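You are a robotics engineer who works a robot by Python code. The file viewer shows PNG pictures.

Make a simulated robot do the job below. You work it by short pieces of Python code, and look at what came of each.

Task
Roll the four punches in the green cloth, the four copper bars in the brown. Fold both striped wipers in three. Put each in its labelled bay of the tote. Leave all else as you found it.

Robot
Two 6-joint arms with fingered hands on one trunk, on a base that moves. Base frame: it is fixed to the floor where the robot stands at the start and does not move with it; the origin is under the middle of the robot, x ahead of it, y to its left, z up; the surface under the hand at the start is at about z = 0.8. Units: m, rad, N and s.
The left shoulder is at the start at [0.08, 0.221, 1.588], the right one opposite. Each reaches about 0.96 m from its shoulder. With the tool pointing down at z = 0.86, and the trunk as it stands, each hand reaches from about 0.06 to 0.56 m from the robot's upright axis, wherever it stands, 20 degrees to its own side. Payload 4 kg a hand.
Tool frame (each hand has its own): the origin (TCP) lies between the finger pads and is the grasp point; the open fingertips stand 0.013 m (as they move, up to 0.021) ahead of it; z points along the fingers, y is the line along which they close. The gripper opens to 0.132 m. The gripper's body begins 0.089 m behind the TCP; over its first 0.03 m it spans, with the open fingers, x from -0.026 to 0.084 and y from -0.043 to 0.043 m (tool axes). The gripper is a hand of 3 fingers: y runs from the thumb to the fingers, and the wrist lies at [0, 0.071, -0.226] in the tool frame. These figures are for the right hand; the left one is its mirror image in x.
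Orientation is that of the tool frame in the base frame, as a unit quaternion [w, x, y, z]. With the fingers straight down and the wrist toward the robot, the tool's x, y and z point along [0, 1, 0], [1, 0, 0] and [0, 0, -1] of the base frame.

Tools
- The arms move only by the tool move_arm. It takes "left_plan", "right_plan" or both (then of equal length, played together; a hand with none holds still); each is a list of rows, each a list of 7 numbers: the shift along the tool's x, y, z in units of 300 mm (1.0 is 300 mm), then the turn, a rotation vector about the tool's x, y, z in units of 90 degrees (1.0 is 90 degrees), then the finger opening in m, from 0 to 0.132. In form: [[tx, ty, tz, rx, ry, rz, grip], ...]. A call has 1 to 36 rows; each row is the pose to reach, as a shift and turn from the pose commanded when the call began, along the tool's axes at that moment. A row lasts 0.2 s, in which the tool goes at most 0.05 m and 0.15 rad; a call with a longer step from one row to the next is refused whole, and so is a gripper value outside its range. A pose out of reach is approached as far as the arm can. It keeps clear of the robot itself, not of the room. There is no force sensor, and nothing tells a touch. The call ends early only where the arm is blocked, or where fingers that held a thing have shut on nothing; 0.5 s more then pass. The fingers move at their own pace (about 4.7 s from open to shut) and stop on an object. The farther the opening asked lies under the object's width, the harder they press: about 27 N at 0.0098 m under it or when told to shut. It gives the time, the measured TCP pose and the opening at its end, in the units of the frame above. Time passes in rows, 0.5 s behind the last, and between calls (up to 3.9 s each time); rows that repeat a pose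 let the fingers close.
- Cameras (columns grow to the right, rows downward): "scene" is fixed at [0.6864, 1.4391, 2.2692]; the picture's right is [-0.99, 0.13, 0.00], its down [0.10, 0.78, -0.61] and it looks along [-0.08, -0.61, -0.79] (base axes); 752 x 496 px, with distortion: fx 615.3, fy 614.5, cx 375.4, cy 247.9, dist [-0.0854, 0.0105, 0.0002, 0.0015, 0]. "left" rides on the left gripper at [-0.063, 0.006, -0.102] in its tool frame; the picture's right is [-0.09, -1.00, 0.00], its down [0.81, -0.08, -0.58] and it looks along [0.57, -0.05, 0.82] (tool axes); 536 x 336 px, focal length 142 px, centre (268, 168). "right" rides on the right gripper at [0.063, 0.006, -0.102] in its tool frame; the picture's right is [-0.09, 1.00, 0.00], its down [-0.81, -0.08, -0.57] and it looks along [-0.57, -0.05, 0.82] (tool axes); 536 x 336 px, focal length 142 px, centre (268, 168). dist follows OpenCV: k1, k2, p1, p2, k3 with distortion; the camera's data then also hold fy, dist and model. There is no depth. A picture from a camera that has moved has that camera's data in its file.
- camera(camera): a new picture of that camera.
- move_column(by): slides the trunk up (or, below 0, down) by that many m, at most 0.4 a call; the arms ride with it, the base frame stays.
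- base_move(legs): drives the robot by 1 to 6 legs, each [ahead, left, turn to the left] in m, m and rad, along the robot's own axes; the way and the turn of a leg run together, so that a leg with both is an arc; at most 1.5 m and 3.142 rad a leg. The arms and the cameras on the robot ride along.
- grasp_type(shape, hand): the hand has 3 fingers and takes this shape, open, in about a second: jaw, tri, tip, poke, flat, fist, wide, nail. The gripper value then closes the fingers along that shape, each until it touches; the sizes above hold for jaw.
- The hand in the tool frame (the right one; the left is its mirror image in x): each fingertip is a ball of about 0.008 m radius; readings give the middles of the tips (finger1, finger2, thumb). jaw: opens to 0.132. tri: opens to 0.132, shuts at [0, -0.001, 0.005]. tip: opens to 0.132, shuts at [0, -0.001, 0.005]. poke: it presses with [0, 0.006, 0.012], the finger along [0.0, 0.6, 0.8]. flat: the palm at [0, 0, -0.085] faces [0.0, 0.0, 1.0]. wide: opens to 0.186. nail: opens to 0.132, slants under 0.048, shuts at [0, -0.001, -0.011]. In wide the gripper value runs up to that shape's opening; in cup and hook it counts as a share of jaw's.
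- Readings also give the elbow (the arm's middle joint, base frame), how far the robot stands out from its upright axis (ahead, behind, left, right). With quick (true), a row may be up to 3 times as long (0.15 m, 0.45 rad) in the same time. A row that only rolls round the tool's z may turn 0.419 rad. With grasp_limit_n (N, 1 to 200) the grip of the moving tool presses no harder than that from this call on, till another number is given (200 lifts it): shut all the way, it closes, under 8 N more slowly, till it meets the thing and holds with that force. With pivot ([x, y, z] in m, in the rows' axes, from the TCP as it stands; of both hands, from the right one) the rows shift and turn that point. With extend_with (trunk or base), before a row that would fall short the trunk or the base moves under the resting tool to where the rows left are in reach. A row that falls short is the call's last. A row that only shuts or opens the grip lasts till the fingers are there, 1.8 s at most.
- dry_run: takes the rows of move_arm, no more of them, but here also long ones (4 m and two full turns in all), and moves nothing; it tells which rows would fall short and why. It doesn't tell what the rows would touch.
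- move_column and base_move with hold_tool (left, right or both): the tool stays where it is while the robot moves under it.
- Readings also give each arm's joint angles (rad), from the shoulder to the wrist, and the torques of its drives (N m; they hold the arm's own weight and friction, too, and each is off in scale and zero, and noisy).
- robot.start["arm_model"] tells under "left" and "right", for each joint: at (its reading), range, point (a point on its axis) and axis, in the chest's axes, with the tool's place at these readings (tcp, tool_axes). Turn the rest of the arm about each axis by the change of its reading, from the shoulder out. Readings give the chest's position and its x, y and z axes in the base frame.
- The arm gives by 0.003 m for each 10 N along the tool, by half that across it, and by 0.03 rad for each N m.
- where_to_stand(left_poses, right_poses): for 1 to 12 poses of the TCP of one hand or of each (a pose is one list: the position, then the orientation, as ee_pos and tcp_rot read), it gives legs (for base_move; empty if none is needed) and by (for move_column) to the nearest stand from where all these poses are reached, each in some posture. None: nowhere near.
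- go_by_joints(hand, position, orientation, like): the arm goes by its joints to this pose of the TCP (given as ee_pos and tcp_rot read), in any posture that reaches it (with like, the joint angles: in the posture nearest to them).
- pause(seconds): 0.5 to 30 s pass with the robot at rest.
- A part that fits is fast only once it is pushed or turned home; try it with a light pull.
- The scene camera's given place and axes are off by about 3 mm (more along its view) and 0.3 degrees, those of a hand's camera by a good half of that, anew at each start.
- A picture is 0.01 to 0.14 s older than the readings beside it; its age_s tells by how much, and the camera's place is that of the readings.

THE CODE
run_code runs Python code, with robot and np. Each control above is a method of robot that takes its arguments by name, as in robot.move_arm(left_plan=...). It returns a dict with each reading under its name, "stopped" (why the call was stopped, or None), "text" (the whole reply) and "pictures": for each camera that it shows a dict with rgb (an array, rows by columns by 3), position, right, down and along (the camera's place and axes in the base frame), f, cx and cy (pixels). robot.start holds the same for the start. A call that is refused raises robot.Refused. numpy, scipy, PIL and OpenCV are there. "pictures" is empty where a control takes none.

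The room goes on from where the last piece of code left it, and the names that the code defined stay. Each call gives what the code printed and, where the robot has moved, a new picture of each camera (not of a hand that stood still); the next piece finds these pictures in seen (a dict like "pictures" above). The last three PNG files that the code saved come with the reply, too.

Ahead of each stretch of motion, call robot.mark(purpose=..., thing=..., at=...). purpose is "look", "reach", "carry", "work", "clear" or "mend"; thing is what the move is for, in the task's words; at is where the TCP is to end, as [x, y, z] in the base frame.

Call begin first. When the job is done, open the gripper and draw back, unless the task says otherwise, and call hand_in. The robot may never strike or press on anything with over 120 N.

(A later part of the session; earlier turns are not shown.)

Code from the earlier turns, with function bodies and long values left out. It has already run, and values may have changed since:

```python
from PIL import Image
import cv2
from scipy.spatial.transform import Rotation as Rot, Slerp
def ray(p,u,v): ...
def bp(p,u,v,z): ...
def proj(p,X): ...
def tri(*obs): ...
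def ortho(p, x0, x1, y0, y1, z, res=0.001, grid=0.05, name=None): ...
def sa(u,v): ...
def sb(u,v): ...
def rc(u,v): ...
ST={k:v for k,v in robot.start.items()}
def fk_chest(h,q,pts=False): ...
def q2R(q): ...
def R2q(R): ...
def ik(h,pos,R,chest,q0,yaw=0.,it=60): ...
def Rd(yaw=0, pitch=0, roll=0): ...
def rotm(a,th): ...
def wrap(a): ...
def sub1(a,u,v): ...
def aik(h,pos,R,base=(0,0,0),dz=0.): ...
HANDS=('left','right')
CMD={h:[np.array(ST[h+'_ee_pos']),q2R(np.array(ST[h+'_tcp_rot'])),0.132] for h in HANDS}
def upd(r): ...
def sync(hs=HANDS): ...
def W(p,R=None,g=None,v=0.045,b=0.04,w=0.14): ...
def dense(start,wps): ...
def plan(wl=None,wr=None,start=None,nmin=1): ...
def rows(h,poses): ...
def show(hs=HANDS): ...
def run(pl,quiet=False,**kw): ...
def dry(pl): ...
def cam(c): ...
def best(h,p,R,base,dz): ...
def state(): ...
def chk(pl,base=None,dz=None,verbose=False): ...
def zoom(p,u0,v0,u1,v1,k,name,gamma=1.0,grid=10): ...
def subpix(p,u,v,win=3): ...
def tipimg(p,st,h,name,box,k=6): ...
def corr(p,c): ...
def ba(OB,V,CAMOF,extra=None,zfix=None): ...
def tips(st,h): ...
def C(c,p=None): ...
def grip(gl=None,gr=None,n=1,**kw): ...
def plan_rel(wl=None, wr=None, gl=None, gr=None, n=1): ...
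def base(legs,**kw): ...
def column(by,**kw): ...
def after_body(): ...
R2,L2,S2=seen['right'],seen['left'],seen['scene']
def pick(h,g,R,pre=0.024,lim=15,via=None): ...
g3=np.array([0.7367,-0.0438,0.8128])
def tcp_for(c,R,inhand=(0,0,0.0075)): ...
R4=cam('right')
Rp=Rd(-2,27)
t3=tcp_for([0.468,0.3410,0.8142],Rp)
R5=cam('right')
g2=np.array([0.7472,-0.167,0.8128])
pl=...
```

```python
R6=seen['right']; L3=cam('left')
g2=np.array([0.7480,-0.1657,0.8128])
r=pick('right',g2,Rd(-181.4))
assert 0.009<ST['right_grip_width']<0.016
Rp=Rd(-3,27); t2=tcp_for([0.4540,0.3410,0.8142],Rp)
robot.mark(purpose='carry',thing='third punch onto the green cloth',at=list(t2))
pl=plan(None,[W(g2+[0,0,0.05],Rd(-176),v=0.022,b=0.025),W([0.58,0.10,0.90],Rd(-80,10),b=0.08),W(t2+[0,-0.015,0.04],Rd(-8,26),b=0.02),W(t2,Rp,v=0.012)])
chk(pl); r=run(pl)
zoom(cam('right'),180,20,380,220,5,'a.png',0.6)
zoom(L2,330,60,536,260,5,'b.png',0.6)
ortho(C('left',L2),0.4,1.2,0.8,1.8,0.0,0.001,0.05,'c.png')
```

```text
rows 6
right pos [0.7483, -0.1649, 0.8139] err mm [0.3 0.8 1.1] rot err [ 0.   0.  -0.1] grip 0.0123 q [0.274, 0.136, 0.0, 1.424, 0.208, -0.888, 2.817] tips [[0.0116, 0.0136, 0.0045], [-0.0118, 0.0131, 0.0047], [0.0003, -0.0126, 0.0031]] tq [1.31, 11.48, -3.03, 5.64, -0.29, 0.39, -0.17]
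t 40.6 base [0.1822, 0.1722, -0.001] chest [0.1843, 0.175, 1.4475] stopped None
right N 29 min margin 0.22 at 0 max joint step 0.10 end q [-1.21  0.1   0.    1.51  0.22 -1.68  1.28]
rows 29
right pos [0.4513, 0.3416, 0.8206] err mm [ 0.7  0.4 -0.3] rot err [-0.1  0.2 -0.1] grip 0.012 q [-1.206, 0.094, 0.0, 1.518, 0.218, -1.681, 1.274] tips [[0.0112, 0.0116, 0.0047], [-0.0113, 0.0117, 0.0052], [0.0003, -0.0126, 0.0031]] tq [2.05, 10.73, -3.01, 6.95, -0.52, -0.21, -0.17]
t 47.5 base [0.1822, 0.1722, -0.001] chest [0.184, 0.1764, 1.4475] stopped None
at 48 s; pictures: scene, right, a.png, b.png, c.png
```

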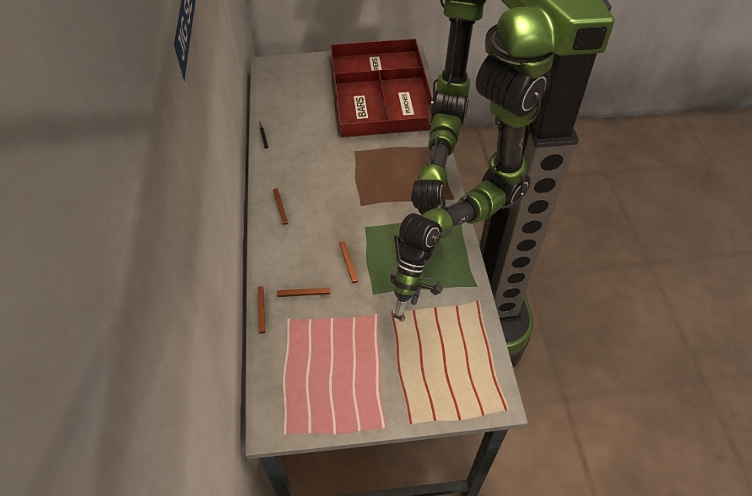

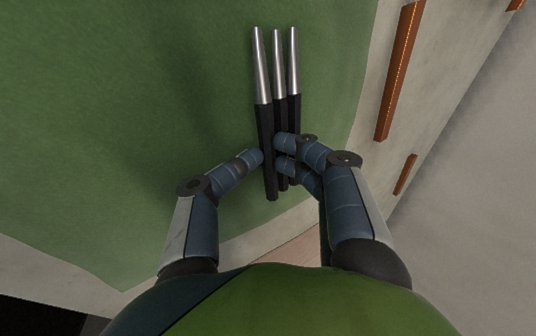

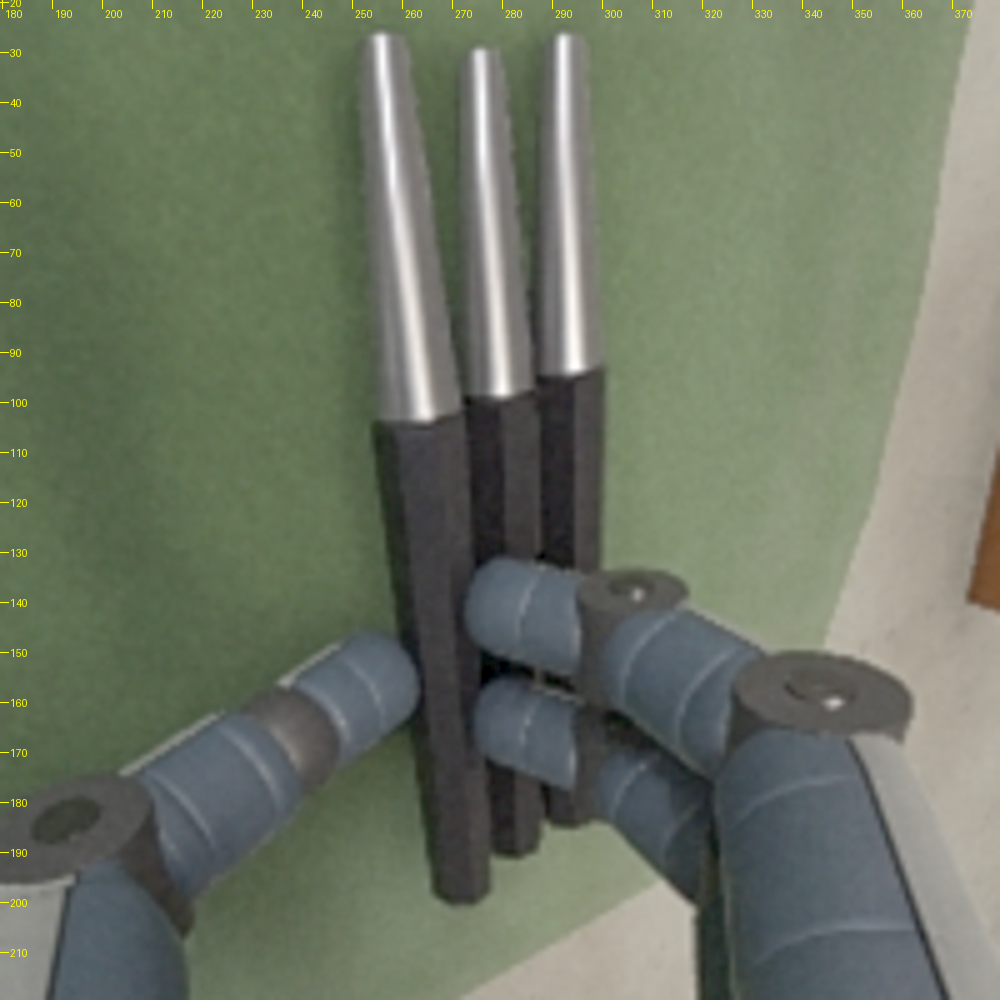

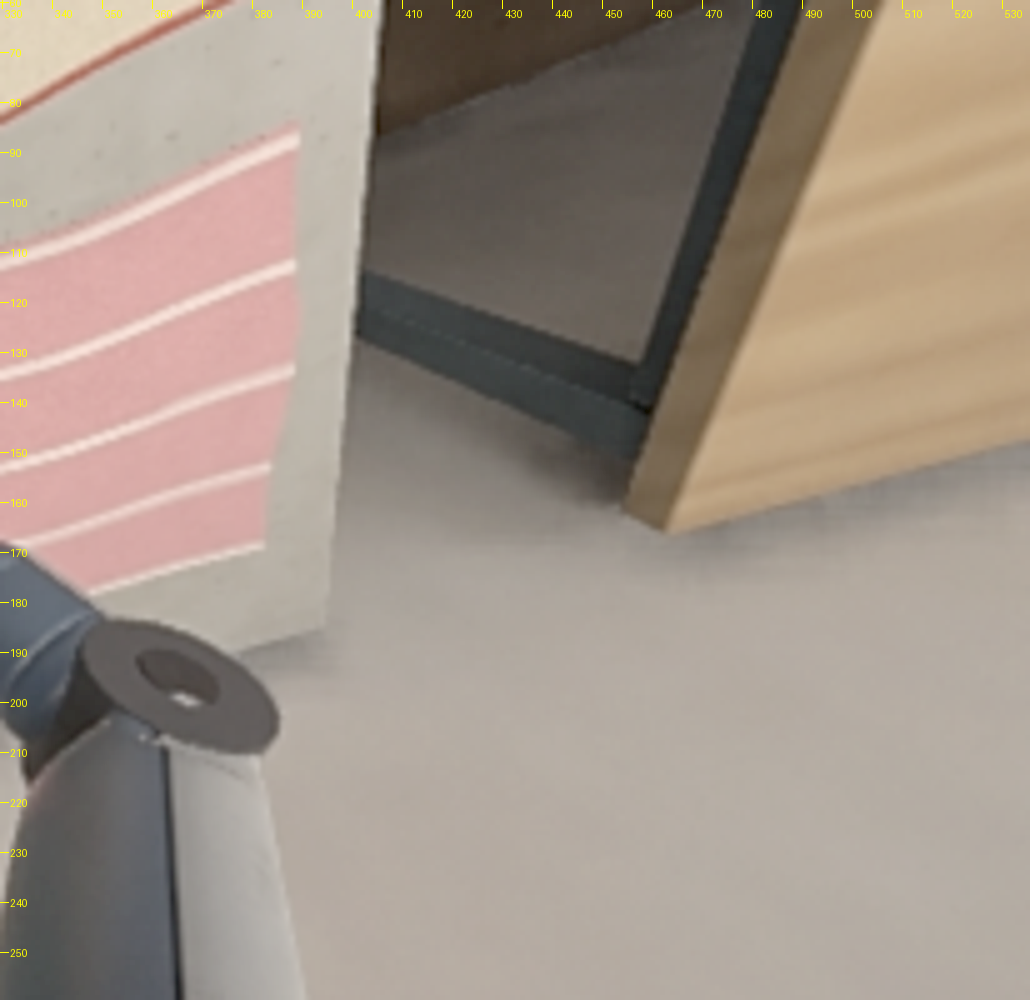

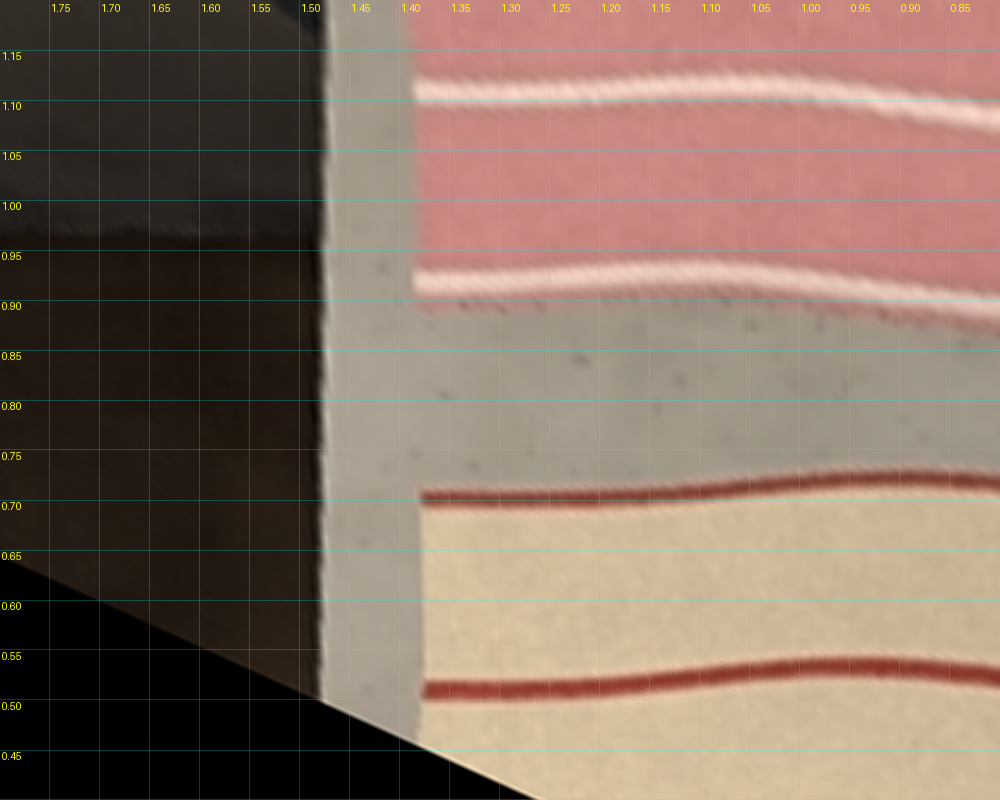

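```python
robot.mark(purpose='clear',thing='third punch',at=list(t2+[-0.008,0,0.045]))
r=grip(gr=0.020)
g1=np.array([0.8805,-0.2253,0.8130])
robot.mark(purpose='reach',thing='fourth punch',at=list(g1))
pl=plan(None,[W(t2+[-0.008,0,0.045],Rd(-5,25),0.024,v=0.02,b=0.02),W([0.62,0.08,0.90],Rd(-80,8),0.026,b=0.08),W(g1+[-0.003,0,0.045],Rd(-171.3,-4),0.027)])
chk(pl); r=run(pl)
ortho(C('right',cam('right')),0.8,0.98,-0.35,-0.1,0.806,0.00025,0.02,'b.png')
ortho(C('left',cam('left')),0.40,0.6,0.2,0.5,0.808,0.0003,0.02,'c.png')
```

```text
rows 1
right pos [0.4513, 0.3415, 0.8208] err mm [ 0.7  0.3 -0.1] rot err [-0.1  0.2 -0.1] grip 0.021 q [-1.208, 0.094, 0.0, 1.518, 0.218, -1.681, 1.276] tips [[0.0117, 0.0184, 0.0046], [-0.0112, 0.0173, 0.0046], [-0.0002, -0.017, 0.0027]] tq [0.95, 9.63, -2.92, 5.5, 0.03, -0.32, -0.15]
t 48.9 base [0.1822, 0.1722, -0.001] chest [0.1841, 0.1761, 1.4475] stopped None
right N 25 min margin 0.20 at 2 max joint step 0.12 end q [ 0.35  0.53  0.    0.95  0.46 -0.84  2.45]
rows 25
right pos [0.8784, -0.2253, 0.8577] err mm [ 0.9  0.  -0.3] rot err [0.1 0.2 0.2] grip 0.0252 q [0.347, 0.539, 0.0, 0.949, 0.468, -0.843, 2.44] tips [[0.0122, 0.0206, 0.0057], [-0.0115, 0.0205, 0.0058], [-0.0004, -0.0232, 0.0033]] tq [0.9, 18.26, -3.07, 7.27, -0.28, 0.38, -0.13]
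t 55.1 base [0.1822, 0.1722, -0.001] chest [0.1857, 0.1743, 1.4475] stopped None
at 55 s; pictures: scene, right, b.png, c.png
```

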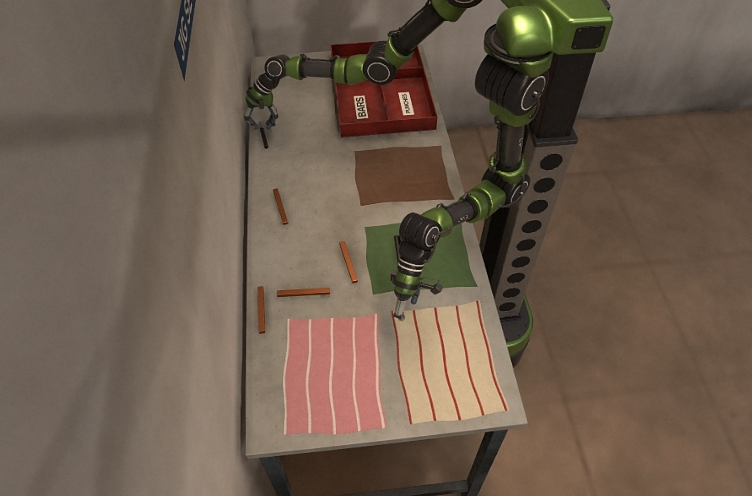

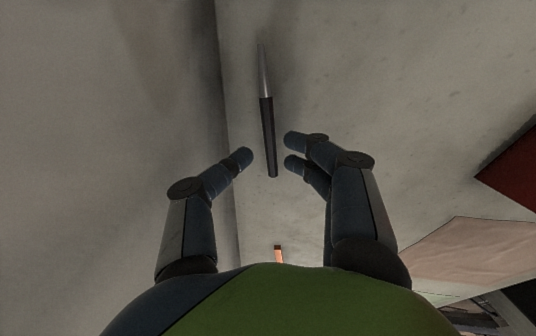

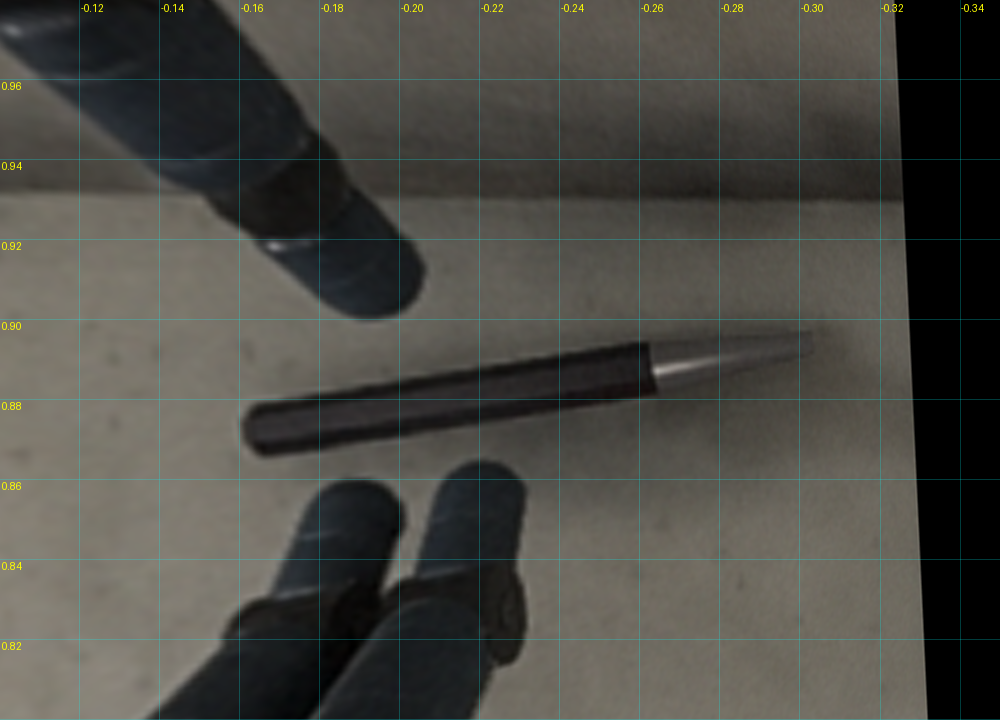

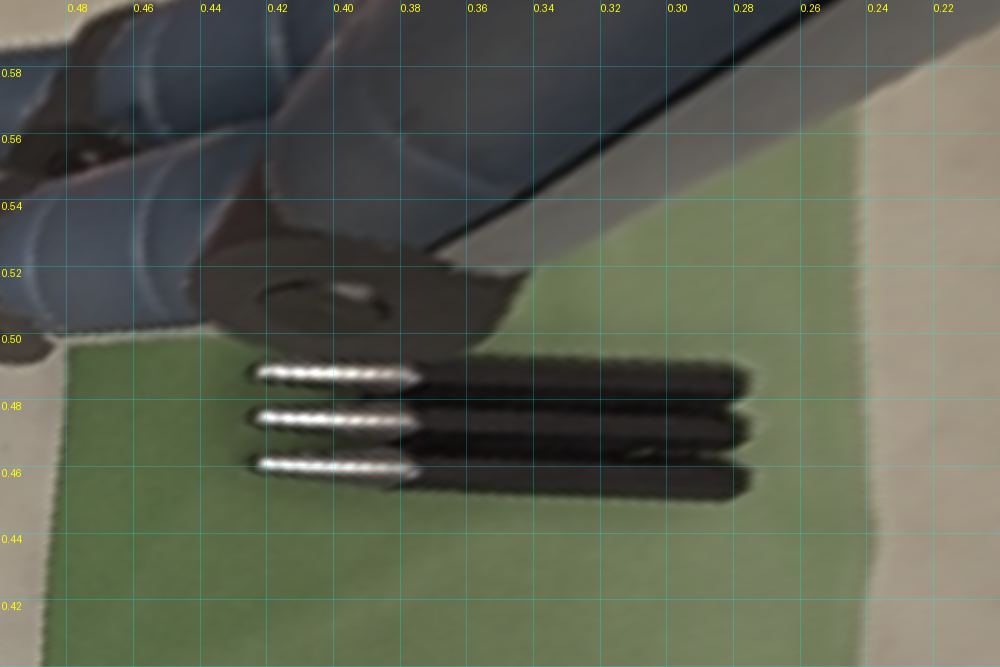

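```python
g1=np.array([0.8802,-0.2222,0.8132])
r=pick('right',g1,Rd(-171,-4))
assert 0.009<ST['right_grip_width']<0.016
Rp=Rd(-2,17); t1=tcp_for([0.4635,0.3410,0.8225],Rp)
robot.mark(purpose='carry',thing='fourth punch onto the green cloth',at=list(t1))
pl=plan(None,[W(g1+[-0.006,0,0.05],Rd(-168,-4),v=0.022,b=0.025),W([0.63,0.07,0.90],Rd(-85,8),b=0.08),W(t1+[0,-0.015,0.035],Rd(-8,23),b=0.02),W(t1,Rp,v=0.012)])
chk(pl); r=run(pl)
zoom(cam('right'),180,20,380,220,5,'a.png',0.6)
```

```text
rows 6
right pos [0.8814, -0.2215, 0.8143] err mm [1.2 0.7 1.1] rot err [ 0.1  0.2 -0.1] grip 0.012 q [0.339, 0.604, 0.0, 0.707, 0.552, -0.684, 2.327] tips [[0.0118, 0.0133, 0.0052], [-0.0121, 0.0144, 0.0048], [0.0004, -0.0117, 0.0028]] tq [1.17, 17.12, -3.07, 5.76, -0.23, 0.04, -0.15]
t 57.8 base [0.1822, 0.1722, -0.001] chest [0.1853, 0.1745, 1.4475] stopped None
right N 27 min margin 0.19 at 22 max joint step 0.12 end q [-1.1   0.15  0.    1.49  0.37 -1.8   1.19]
STOPPED time_s: 59.2
left_ee_pos: [0.5111, 0.6133, 0.9313]
left_tcp_rot: [0.001, 0.966, -0.259, -0.001]
left_grip_width: 0.0387
left_shape: jaw
left_fingertips: [[-0.012, 0.0278, 0.0058], [0.0122, 0.0282, 0.0054], [-0.0003, -0.0286, 0.0043]]
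left_joint angles: [0.639, -0.291, 0.0, 2.208, -0.272, -1.272, -2.738]
left_joint torques: [-0.08, 3.74, -0.67, 6.12, -0.28, 0.39, 0.15]
left_elbow: [0.206, 0.353, 1.078]
right_ee_pos: [0.8333, -0.1718, 0.8703]
right_tcp_rot: [-0.007, 0.848, -0.53, 0.021]
right_grip_width: 0.0
right_shape: jaw
right_fingertips: [[0.0123, 0.0054, 0.0044], [-0.0119, 0.0054, 0.0047], [-0.0003, -0.0036, 0.0036]]
right_joint angles: [0.3, 0.386, 0.0, 1.236, 0.525, -1.089, 2.257]
right_joint torques: [1.14, 16.97, -3.1, 6.62, -0.13, 0.2, -0.21]
right_elbow: [0.431, -0.099, 1.114]
right joints allow a turn about the tool's z of: [0.524, -1.745]
trunk travel left (down, up): [-0.7, 0.14]
robot x, y, heading: [0.1822, 0.1722, -0.001]
stands out: [0.7, 0.29, 0.5, 0.44]
chest position: [0.1847, 0.1751, 1.4475]
chest axes: [[1.0, -0.0019, -0.0014], [0.0019, 1.0, -0.0002], [0.0014, 0.0002, 1.0]]
stopped in row 5 (right hand): the held thing left the tool; the commanded pose is now the measured one
right pos [0.8333, -0.1718, 0.8703] err mm [ 372.  -512.9   40.6] rot err [  25.7    3.2 -149.9] grip 0.0 q [0.3, 0.386, 0.0, 1.236, 0.525, -1.089, 2.257] tips [[0.0123, 0.0054, 0.0044], [-0.0119, 0.0054, 0.0047], [-0.0003, -0.0036, 0.0036]] tq [1.14, 16.97, -3.1, 6.62, -0.13, 0.2, -0.21]
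t 59.2 base [0.1822, 0.1722, -0.001] chest [0.1847, 0.1751, 1.4475] stopped stopped in row 5 (right hand): the held thing left the tool; the commanded pose is now the measured one
Traceback (most recent call last):
  File "code23", line 8, in <module>
    chk(pl); r=run(pl)
               ~~~^^^^
  File "code7", line 63, in run
    print('STOPPED',r['text']); show(pl.keys()); raise RuntimeError('stopped')
                                                 ^^^^^^^^^^^^^^^^^^^^^^^^^^^^^
RuntimeError: stopped
at 59 s; pictures: scene, right
```

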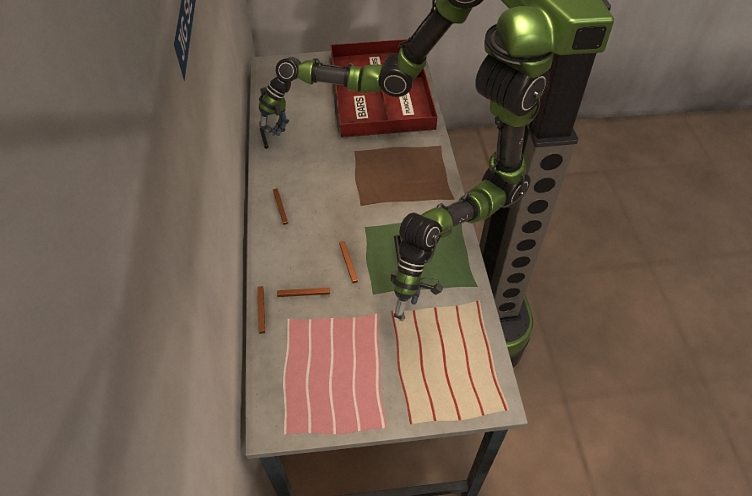

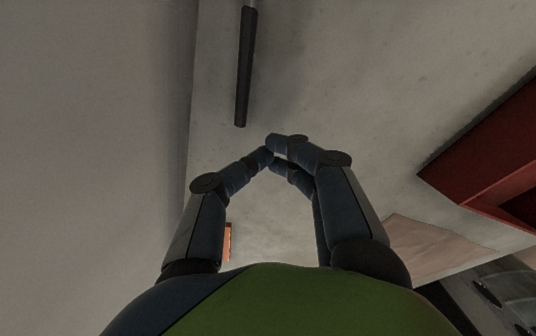

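```python
sync(('right',)); CMD['right'][2]=0.0
R7=C('right',cam('right'))
ortho(R7,0.8,0.98,-0.35,-0.1,0.806,0.00025,0.02,'b.png')
def dark_axis(p,x0,x1,y0,y1,z,thr):
    res=0.0004; a=np.array(ortho(p,x0,x1,y0,y1,z,res,0)).astype(float).mean(2)
    m=((a<thr)&(a>3)).astype(np.uint8); n,lab,st,_=cv2.connectedComponentsWithStats(m); k=1+np.argmax(st[1:,4])
    i,j=np.nonzero(lab==k); P=np.c_[x1-i*res,y1-j*res]; c=P.mean(0); d=np.linalg.svd(P-c,full_matrices=False)[2][0]; s=(P-c)@d
    return c+d*s.min(),c+d*s.max(),np.degrees(np.arctan2(d[1],d[0]))
print(dark_axis(R7,0.85,0.92,-0.30,-0.15,0.806,50))
```

```text
(array([ 0.8714, -0.163 ]), array([ 0.8885, -0.2704]), np.float64(-80.95040129389304))
at 59 s; pictures: b.png
```

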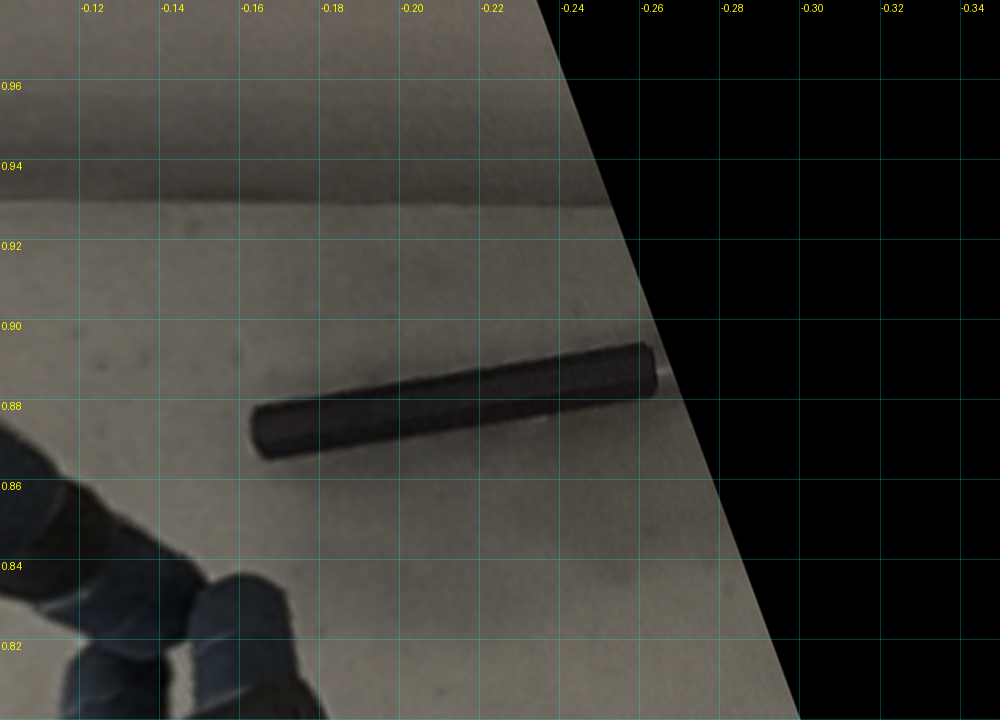

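```python
def run(pl,quiet=False,**kw):
    N=len(next(iter(pl.values()))); k=int(np.ceil(N/36)); edges=np.linspace(0,N,k+1).round().astype(int)
    for a,b in zip(edges[:-1],edges[1:]):
        r=robot.move_arm(**{h+'_plan':rows(h,ps[a:b]) for h,ps in pl.items()},**kw); upd(r)
        for h,ps in pl.items(): CMD[h]=[ps[b-1][0].copy(),ps[b-1][1].copy(),ps[b-1][2]]
        if r['stopped']:
            sync(pl.keys()); show(pl.keys()); raise RuntimeError('stopped: '+r['stopped'])
    if not quiet: print('rows',N); show(pl.keys())
    return r
g1=np.array([0.8803,-0.2222,0.8113])
robot.mark(purpose='mend',thing='fourth punch, slipped from the fingers',at=list(g1))
r=pick('right',g1,Rd(-171,1),via=[W(g1+[-0.008,0.008,0.045],Rd(-168,0),0.027,b=0.015)])
```

```text
rows 9
right pos [0.8826, -0.2234, 0.8134] err mm [ 2.3 -1.2  2.1] rot err [ 0.  -0.1  0. ] grip 0.0132 q [0.325, 0.7, 0.0, 0.55, 0.485, -0.682, 2.365] tips [[0.0117, 0.012, 0.0055], [-0.0119, 0.0122, 0.0055], [-0.0002, -0.0136, 0.0031]] tq [0.6, 16.93, -3.09, 3.65, -0.34, -0.06, -0.04]
t 62.4 base [0.1822, 0.1722, -0.001] chest [0.185, 0.1747, 1.4475] stopped None
at 62 s; pictures: scene, right
```

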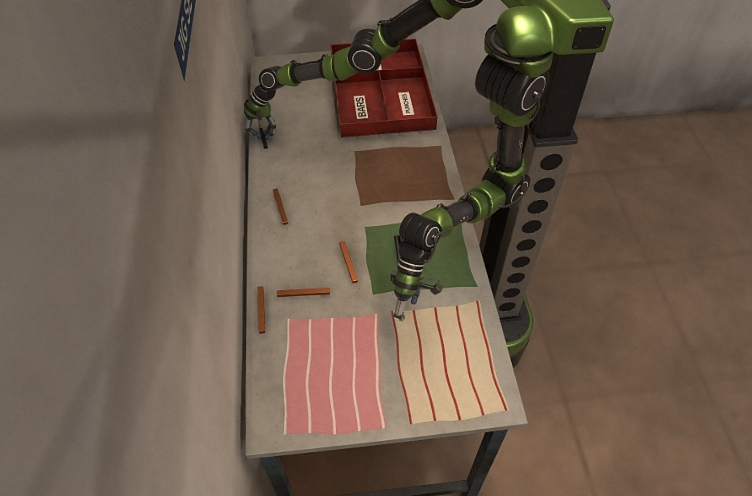

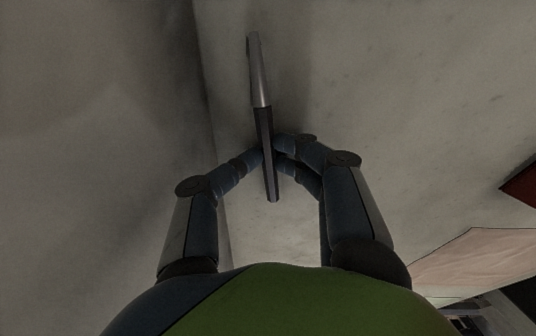

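```python
Rp=Rd(-2,17); t1=tcp_for([0.4635,0.3410,0.8225],Rp)
robot.mark(purpose='carry',thing='fourth punch onto the green cloth',at=list(t1))
pl=plan(None,[W(g1+[-0.003,0,0.05],Rd(-168,0),v=0.02,b=0.025),W([0.63,0.07,0.90],Rd(-85,8),b=0.08),W(t1+[0,-0.015,0.035],Rd(-8,23),b=0.02),W(t1+[0,0,0.002],Rp,v=0.012)])
chk(pl); r=run(pl)
zoom(cam('right'),180,20,380,220,5,'a.png',0.6)
```

```text
right N 27 min margin 0.19 at 22 max joint step 0.14 end q [-1.1   0.15  0.    1.49  0.37 -1.8   1.19]
rows 27
right pos [0.4613, 0.3405, 0.8308] err mm [-0.  -0.6 -0.9] rot err [-0.1  0.  -0.1] grip 0.0132 q [-1.096, 0.143, 0.0, 1.499, 0.37, -1.805, 1.187] tips [[0.0117, 0.012, 0.0055], [-0.0119, 0.0122, 0.0055], [-0.0002, -0.0136, 0.0031]] tq [1.75, 11.61, -2.93, 7.08, -0.29, -0.12, -0.17]
t 69.0 base [0.1822, 0.1722, -0.001] chest [0.1843, 0.1763, 1.4475] stopped None
at 69 s; pictures: scene, right, a.png
```

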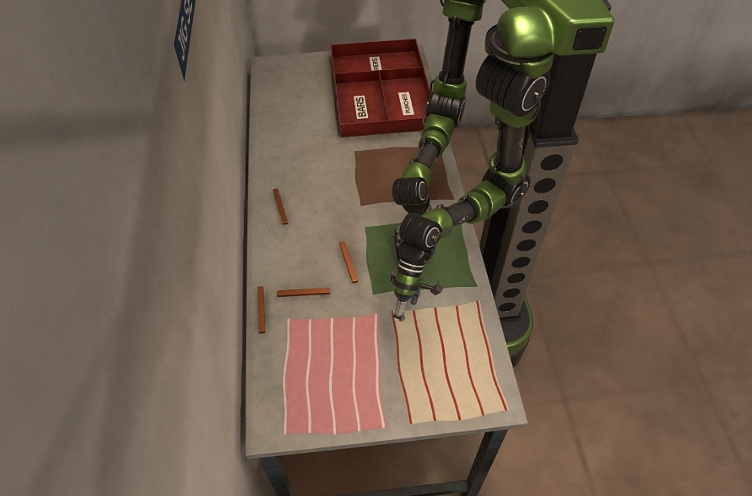

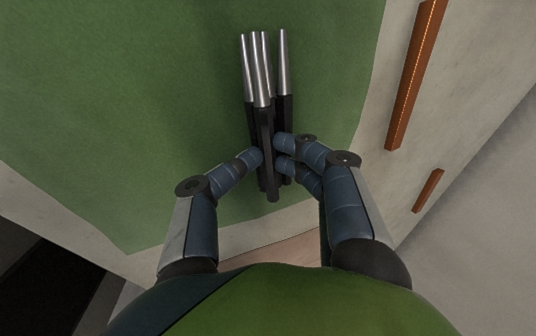

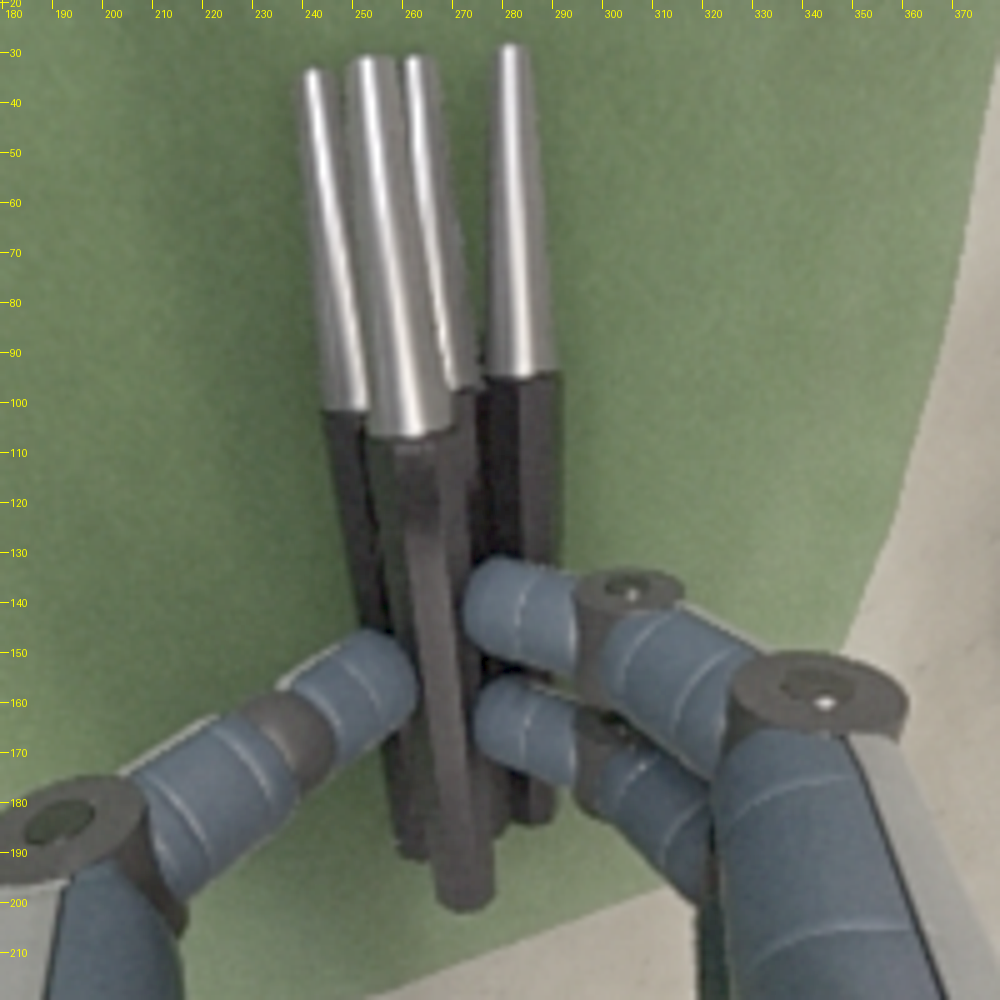

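```python
r=run(plan(None,[W(t1+[0.0005,0.0005,0.0],Rp,v=0.01)]),quiet=True)
robot.mark(purpose='clear',thing='fourth punch',at=list(t1+[0,0,0.05]))
r=grip(gr=0.021)
def Rt(yaw,tilt=0,az=0):
    # hand heading yaw; fingers lean by tilt deg toward the compass direction az
    a=np.radians(az); return Rot.from_rotvec(np.radians(tilt)*np.array([np.sin(a),-np.cos(a),0])).as_matrix()@Rd(yaw)
print(Rt(0,20,0)[:,2],Rt(0,20,90)[:,2])
GB=(0.0,0.355,0)
for nm,x,z,tl in(('A pinch',0.543,0.813,-2),('A end',0.45,0.835,30),('B pinch',0.305,0.813,2),('B top',0.43,0.93,0),('B end',0.55,0.82,-25),('B end',0.55,0.82,0)):
    print(nm,[ (lambda s:(round(s[1][0],2),s[1][1].round(2)) if s else None)(aik(h,[x,0.355+sg*0.093,z],Rt(180,tl),GB,-0.14)) for h,sg in(('left',1),('right',-1))])
off=np.array([0.184,-0.182,0])
wr=[W(t1+[-0.005,0,0.05],Rt(4,22,10),0.024,v=0.02,b=0.025),W([0.53,0.25,0.885],Rt(50,24,45),0.028,b=0.05),W([0.63,0.15,0.885],Rt(115,8,30),0.03,b=0.05),W(np.array([0.543,0.262,0.87])+off,Rd(179),0.032)]
wl=[W([0.54,0.58,0.93],Rd(-135),0.036,v=0.01),W(np.array([0.548,0.448,0.87])+off,Rd(-181),0.032)]
pl=plan(wl,wr); chk(pl); dry(pl)
print([round(float(np.linalg.norm(a[0]-b[0])),3) for a,b in zip(pl['left'],pl['right'])])
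```

```text
rows 1
right pos [0.4618, 0.3412, 0.8293] err mm [-0.  -0.4 -0.4] rot err [-0.1  0.  -0.1] grip 0.0201 q [-1.096, 0.145, 0.0, 1.491, 0.37, -1.799, 1.183] tips [[0.0108, 0.0169, 0.0047], [-0.0117, 0.0174, 0.0056], [-0.0006, -0.0166, 0.0034]] tq [1.58, 11.32, -3.04, 6.41, -0.26, -0.2, -0.15]
t 70.8 base [0.1822, 0.1722, -0.001] chest [0.1841, 0.1763, 1.4475] stopped None
[ 0.342   0.     -0.9397] [ 0.      0.342  -0.9397]
A pinch [(np.float64(0.25), array([-0.31,  0.11,  0.  ,  1.46, -0.23, -0.94, -2.76])), (np.float64(0.25), array([-0.31,  0.11,  0.  ,  1.46, -0.23, -0.94, -2.76]))]
A end [(np.float64(0.78), array([-0.58, -0.37,  0.  ,  1.79, -1.16, -0.59, -1.83])), (np.float64(0.78), array([-0.58, -0.37,  0.  ,  1.79, -1.17, -0.59, -1.83]))]
B pinch [(np.float64(0.58), array([-0.72, -0.49,  0.  ,  1.99, -0.56, -0.98, -2.23])), (np.float64(0.58), array([-0.72, -0.49,  0.  ,  1.99, -0.56, -0.98, -2.23]))]
B top [(np.float64(0.28), array([-0.43, -0.17,  0.  ,  2.1 , -0.28, -1.29, -2.72])), (np.float64(0.28), array([-0.43, -0.17,  0.  ,  2.1 , -0.28, -1.29, -2.72]))]
B end [(np.float64(0.12), array([-0.25,  0.39,  0.  ,  1.11, -0.07, -1.25, -2.88])), (np.float64(0.12), array([-0.25,  0.39,  0.  ,  1.11, -0.07, -1.25, -2.88]))]
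B end [(np.float64(0.25), array([-0.31,  0.1 ,  0.  ,  1.48, -0.25, -0.93, -2.75])), (np.float64(0.25), array([-0.31,  0.1 ,  0.  ,  1.48, -0.25, -0.93, -2.75]))]
left N 26 min margin 0.11 at 7 max joint step 0.08 end q [-0.31  0.1   0.    1.64 -0.21 -1.07 -2.81]
right N 26 min margin -0.12 at 9 max joint step 0.22 end q [-0.32  0.08  0.    1.65 -0.24 -1.08 -2.77]
26 right hand would fall short: row 5, 6, 7, 8, 9, 10, 11, 12, 13, 14, 15, 16, 17, 18, 19, 20, 21, 22, 23, 26 (row 5: joint 5 at its end (1 is at the shoulder); short by 0.004 m and 0.035 rad; another posture of the arm reaches the last pose; with extend_with the robot looks for a place from which the rows are in reach)
left fingertips at the last pose, as now bent (base frame): [[0.704, 0.278, 0.864], [0.704, 0.254, 0.865], [0.761, 0.265, 0.866]]
right fingertips at the last pose, as now bent (base frame): [[0.71, 0.068, 0.865], [0.709, 0.092, 0.865], [0.744, 0.079, 0.867]]
[0.288, 0.281, 0.281, 0.286, 0.296, 0.306, 0.316, 0.327, 0.332, 0.329, 0.323, 0.314, 0.305, 0.296, 0.286, 0.277, 0.267, 0.255, 0.244, 0.232, 0.22, 0.208, 0.199, 0.193, 0.189, 0.186]
at 71 s; pictures: scene, right
```

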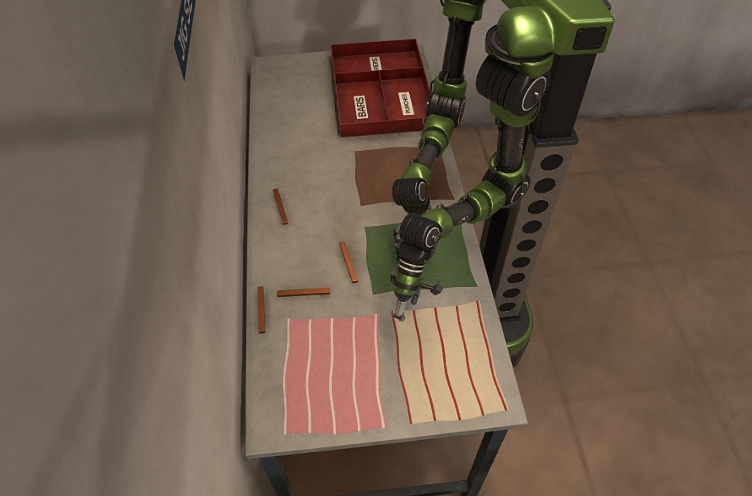

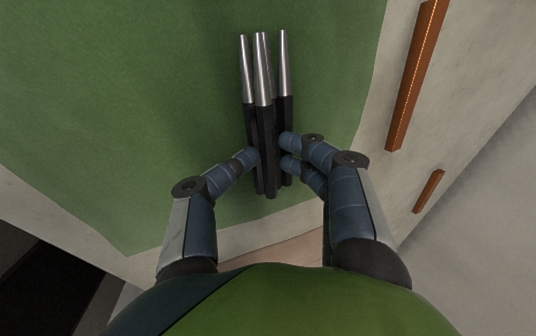

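```python
show()
wr=[W(t1+[-0.005,0,0.045],Rt(2,26,15),0.024,v=0.02,b=0.025),W([0.53,0.25,0.88],Rt(48,38,45),0.028,b=0.05),W([0.63,0.15,0.88],Rt(115,16,30),0.03,b=0.05),W(np.array([0.543,0.262,0.87])+off,Rd(179),0.032)]
wl=[W([0.54,0.58,0.93],Rd(-135),0.036,v=0.01),W(np.array([0.548,0.448,0.87])+off,Rd(-181),0.032)]
pl=plan(wl,wr); chk(pl); dry(pl)
```

```text
left pos [0.5115, 0.6141, 0.9307] err mm [-0.4  0.6 -0.9] rot err [-0.1  0.   0. ] grip 0.0387 q [0.637, -0.29, 0.0, 2.206, -0.274, -1.272, -2.737] tips [[-0.012, 0.0278, 0.0058], [0.0122, 0.0282, 0.0054], [-0.0003, -0.0286, 0.0043]] tq [0.56, 3.11, -0.35, 6.34, -0.34, 0.38, 0.11]
right pos [0.4618, 0.3412, 0.8293] err mm [-0.  -0.4 -0.4] rot err [-0.1  0.  -0.1] grip 0.0201 q [-1.096, 0.145, 0.0, 1.491, 0.37, -1.799, 1.183] tips [[0.0108, 0.0169, 0.0047], [-0.0117, 0.0174, 0.0056], [-0.0006, -0.0166, 0.0034]] tq [1.58, 11.32, -3.04, 6.41, -0.26, -0.2, -0.15]
t 70.8 base [0.1822, 0.1722, -0.001] chest [0.1841, 0.1763, 1.4475] stopped None
left N 27 min margin 0.11 at 8 max joint step 0.07 end q [-0.31  0.1   0.    1.64 -0.21 -1.07 -2.81]
right N 27 min margin 0.11 at 11 max joint step 0.20 end q [-0.32  0.08  0.    1.65 -0.24 -1.08 -2.77]
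27 right hand would fall short: row 27 (row 27: joint 5 at its end (1 is at the shoulder); short by 0.003 m and 4.084 rad; another posture of the arm reaches the last pose; with extend_with the robot looks for a place from which the rows are in reach)
left fingertips at the last pose, as now bent (base frame): [[0.704, 0.278, 0.864], [0.704, 0.254, 0.865], [0.761, 0.265, 0.866]]
right fingertips at the last pose, as now bent (base frame): [[0.71, 0.068, 0.865], [0.709, 0.092, 0.865], [0.744, 0.079, 0.867]]
at 71 s; pictures: scene
```

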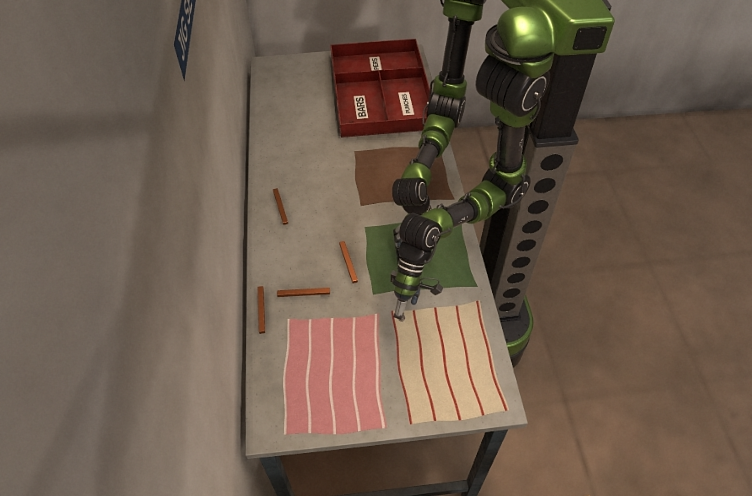

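```python
def rows(h,poses):
    p0,Rc,_=CMD[h]; out=[]; prev=np.zeros(3)
    for p,R,g in poses:
        rv=Rot.from_matrix(Rc.T@R).as_rotvec(); n=np.linalg.norm(rv)
        if n>1e-6:
            alt=rv*(1-2*np.pi/n)
            if np.linalg.norm(alt-prev)<np.linalg.norm(rv-prev): rv=alt
        prev=rv
        out.append([*map(float,Rc.T@(p-p0)/0.3),*map(float,rv/(np.pi/2)),float(np.clip(g,0,0.186))])
    return out
def dry(pl):
    N=len(next(iter(pl.values()))); idx=np.unique(np.linspace(0,N-1,min(N,36)).round().astype(int))
    r=robot.dry_run(**{h+'_plan':rows(h,[ps[i] for i in idx]) for h,ps in pl.items()}); t=r['text'].split('\n')
    t=[x for x in t if 'fingertips at' not in x]; print('dry',N,t); return 'every row is in reach' in r['text']
if dry(pl):
    robot.mark(purpose='reach',thing='far edge of the green cloth',at=[0.543,0.262,0.87])
    r=run(pl)
    r=base([[-0.184,0.182,0]])
    ortho(C('right',cam('right')),0.25,0.65,0.18,0.55,0.802,0.0004,0.02,'a.png')
    ortho(C('left',cam('left')),0.25,0.65,0.18,0.55,0.802,0.0004,0.02,'b.png')
```

```text
dry 27 ['every row is in reach']
rows 27
left pos [0.7315, 0.2656, 0.8697] err mm [-0.5 -0.4 -0.3] rot err [ 0.1 -0.1  0. ] grip 0.0312 q [-0.314, 0.091, 0.0, 1.644, -0.22, -1.066, -2.805] tips [[-0.0115, 0.0233, 0.0057], [0.012, 0.0236, 0.0049], [-0.0011, -0.0253, 0.0042]] tq [0.39, 10.25, -0.78, 6.63, -0.26, 0.49, 0.15]
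right pos [0.7276, 0.079, 0.8699] err mm [ 0.6 -1.  -0.1] rot err [ 0.2 -0.1  0.1] grip 0.0309 q [-0.312, 0.08, 0.0, 1.658, -0.234, -1.073, -2.773] tips [[0.011, 0.0244, 0.0045], [-0.0125, 0.0243, 0.0048], [-0.0005, -0.0244, 0.0037]] tq [1.22, 10.49, -3.03, 7.23, -0.73, 0.47, -0.13]
t 76.9 base [0.1822, 0.1722, -0.001] chest [0.1856, 0.1748, 1.4475] stopped None
stopped None
left pos [0.5454, 0.4482, 0.8701] err mm [0. 0. 0.] rot err [0. 0. 0.] grip 0.0312 q [-0.314, 0.091, 0.0, 1.646, -0.22, -1.066, -2.805] tips [[-0.0115, 0.0233, 0.0057], [0.012, 0.0236, 0.0049], [-0.0011, -0.0253, 0.0042]] tq [0.24, 11.49, -0.88, 6.55, -0.18, 0.56, 0.06]
right pos [0.5417, 0.2613, 0.8701] err mm [0. 0. 0.] rot err [0. 0. 0.] grip 0.0309 q [-0.312, 0.079, 0.0, 1.658, -0.236, -1.072, -2.772] tips [[0.011, 0.0244, 0.0045], [-0.0125, 0.0243, 0.0048], [-0.0005, -0.0244, 0.0037]] tq [1.95, 11.39, -3.08, 6.86, -0.64, 0.47, -0.16]
t 79.2 base [-0.0008, 0.3566, 0.005] chest [-0.0005, 0.3566, 1.4475] stopped None
at 79 s; pictures: scene, right, left, a.png, b.png
```

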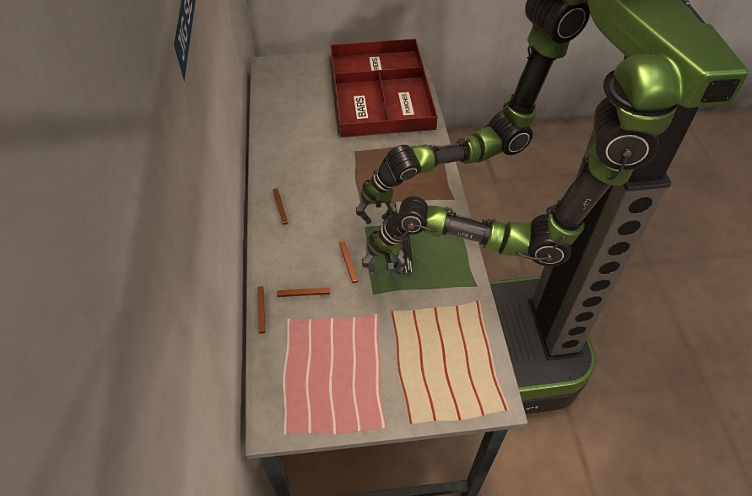

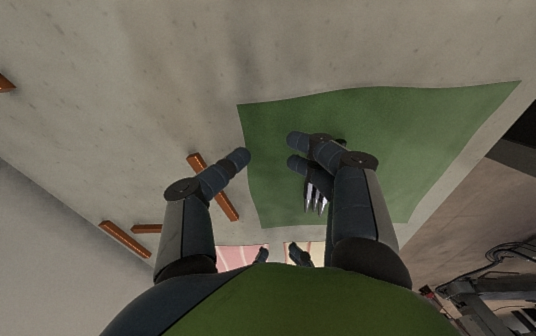

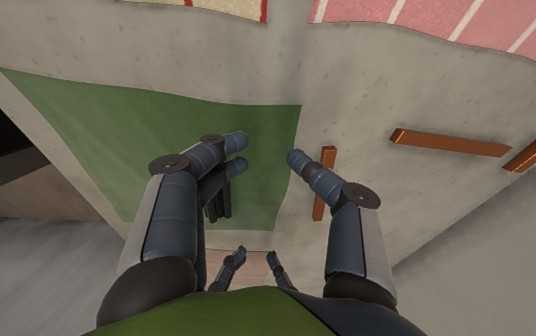

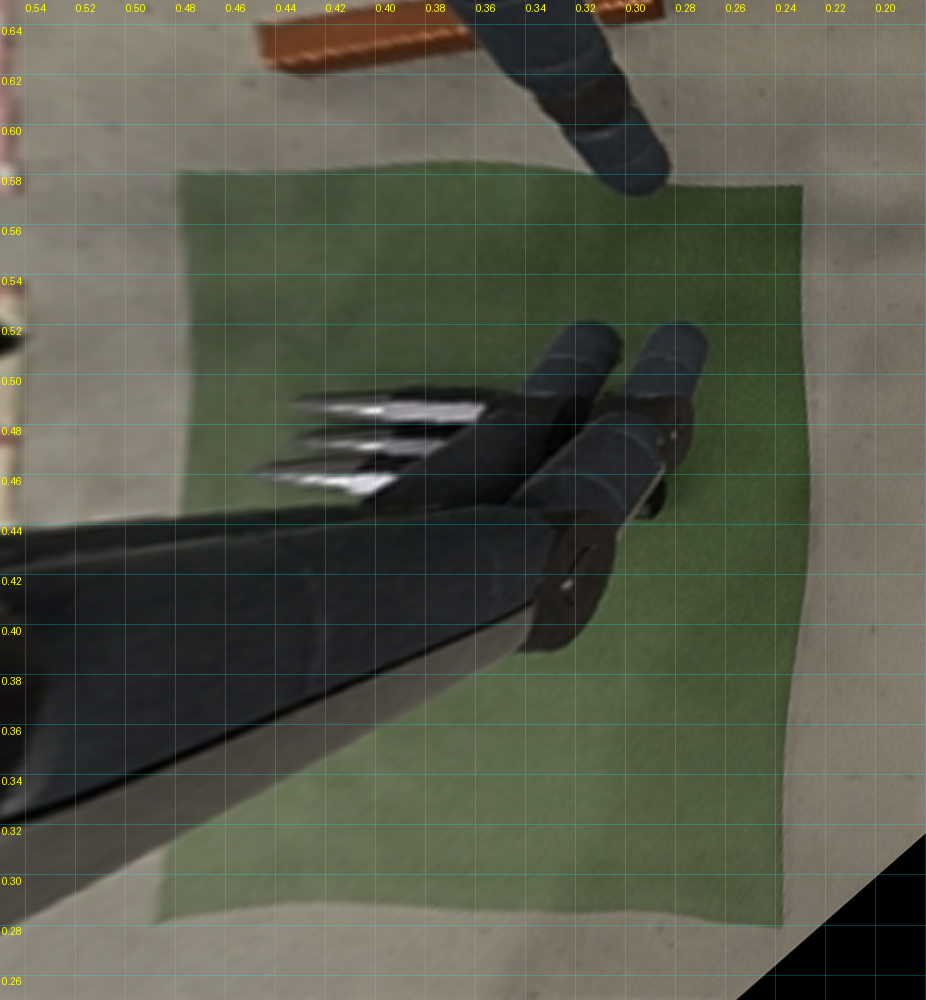

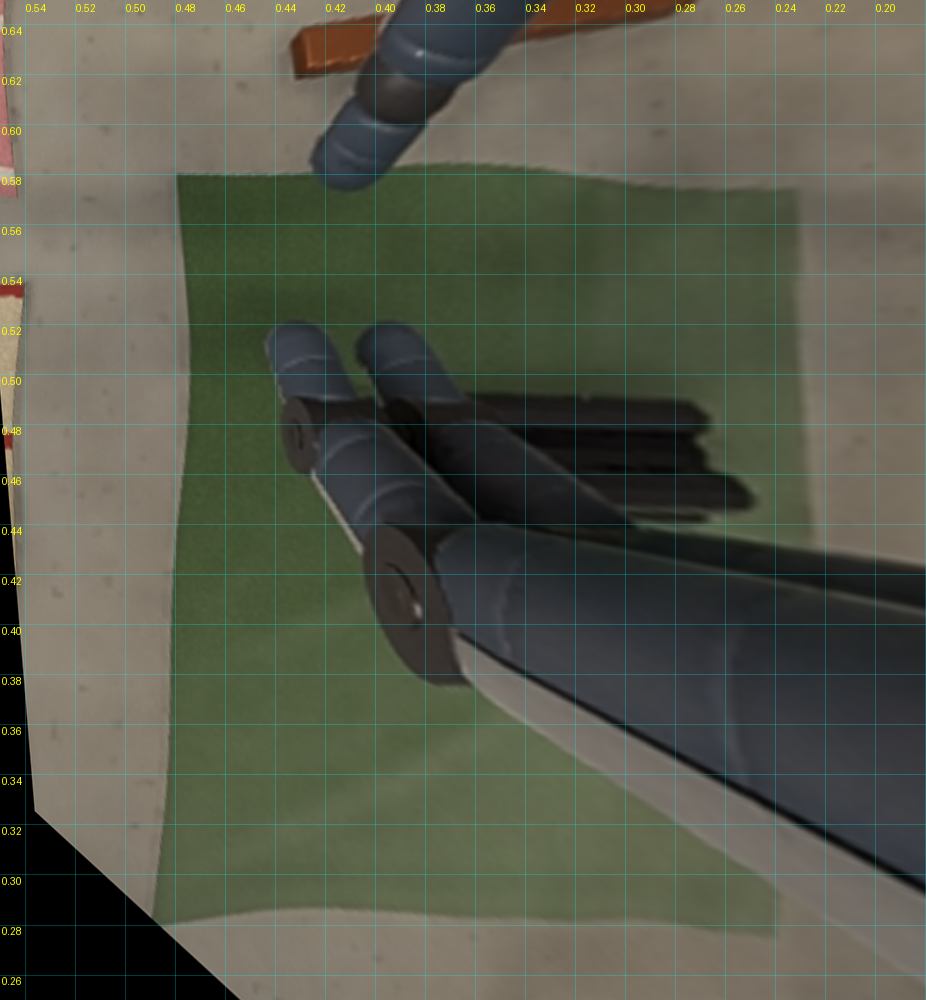

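```python
def pinch(P,R,open_=0.031,shift=None,z=0.8135,lim=20,step=0.004,via=None):
    # P: {hand:(x,y)} TCP at touch; shift: {hand:(dx,dy)} made while closing
    w={h:(via or {}).get(h,[])+[W([*P[h],z+0.018],R[h],open_,b=0.01),W([*P[h],z],None,open_,v=0.01)] for h in P}
    pl=plan(w.get('left'),w.get('right')); n=int(np.ceil(open_/step))
    for h in P:
        s=np.r_[shift[h],0] if shift else np.zeros(3); p=np.array([*P[h],z])
        pl[h].append([p,R[h],open_])
        for k in range(1,n+1): pl[h].append([p+s*k/n,R[h],open_*(1-k/n)])
        pl[h].append([p+s,R[h],0.0])
    return run(pl,grasp_limit_n=lim)
def pair(name='a.png',box=(150,70,390,230),k=5,gamma=0.6):
    ims=[zoom(cam(h),*box,k,None,gamma) for h in HANDS]
    M=Image.new('RGB',(ims[0].width,ims[0].height*2)); M.paste(ims[0],(0,0)); M.paste(ims[1],(0,ims[0].height)); M.save(name)
robot.mark(purpose='reach',thing='far edge of the green cloth',at=[0.5455,0.262,0.8135])
r=pinch({'left':(0.5505,0.449),'right':(0.5455,0.260)},{'left':Rd(-180,2),'right':Rd(180,2)},shift={'left':(-0.012,0),'right':(-0.012,0)})
pair()
```

```text
rows 15
left pos [0.5398, 0.4481, 0.8132] err mm [ 1.3 -0.9 -0.3] rot err [0.2 0.2 0.2] grip 0.0057 q [-0.314, 0.101, 0.0, 1.475, -0.243, -0.953, -2.749] tips [[-0.0123, 0.0062, 0.0027], [0.0124, 0.0039, 0.0025], [-0.0003, -0.0017, -0.001]] tq [0.24, 10.43, -0.5, 6.18, -0.32, 0.24, 0.07]
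right pos [0.5342, 0.259, 0.813] err mm [ 0.7 -1.  -0.5] rot err [-0.1 -0.1 -0.2] grip 0.003 q [-0.311, 0.08, 0.0, 1.499, -0.237, -0.951, -2.754] tips [[0.012, 0.0027, 0.0025], [-0.0129, 0.003, 0.0026], [-0.0006, -0.0022, -0.0012]] tq [1.62, 10.64, -3.11, 6.89, -0.62, 0.2, -0.23]
t 82.8 base [-0.0008, 0.3566, 0.005] chest [0.001, 0.3553, 1.4475] stopped None
at 83 s; pictures: scene, right, left, a.png
```

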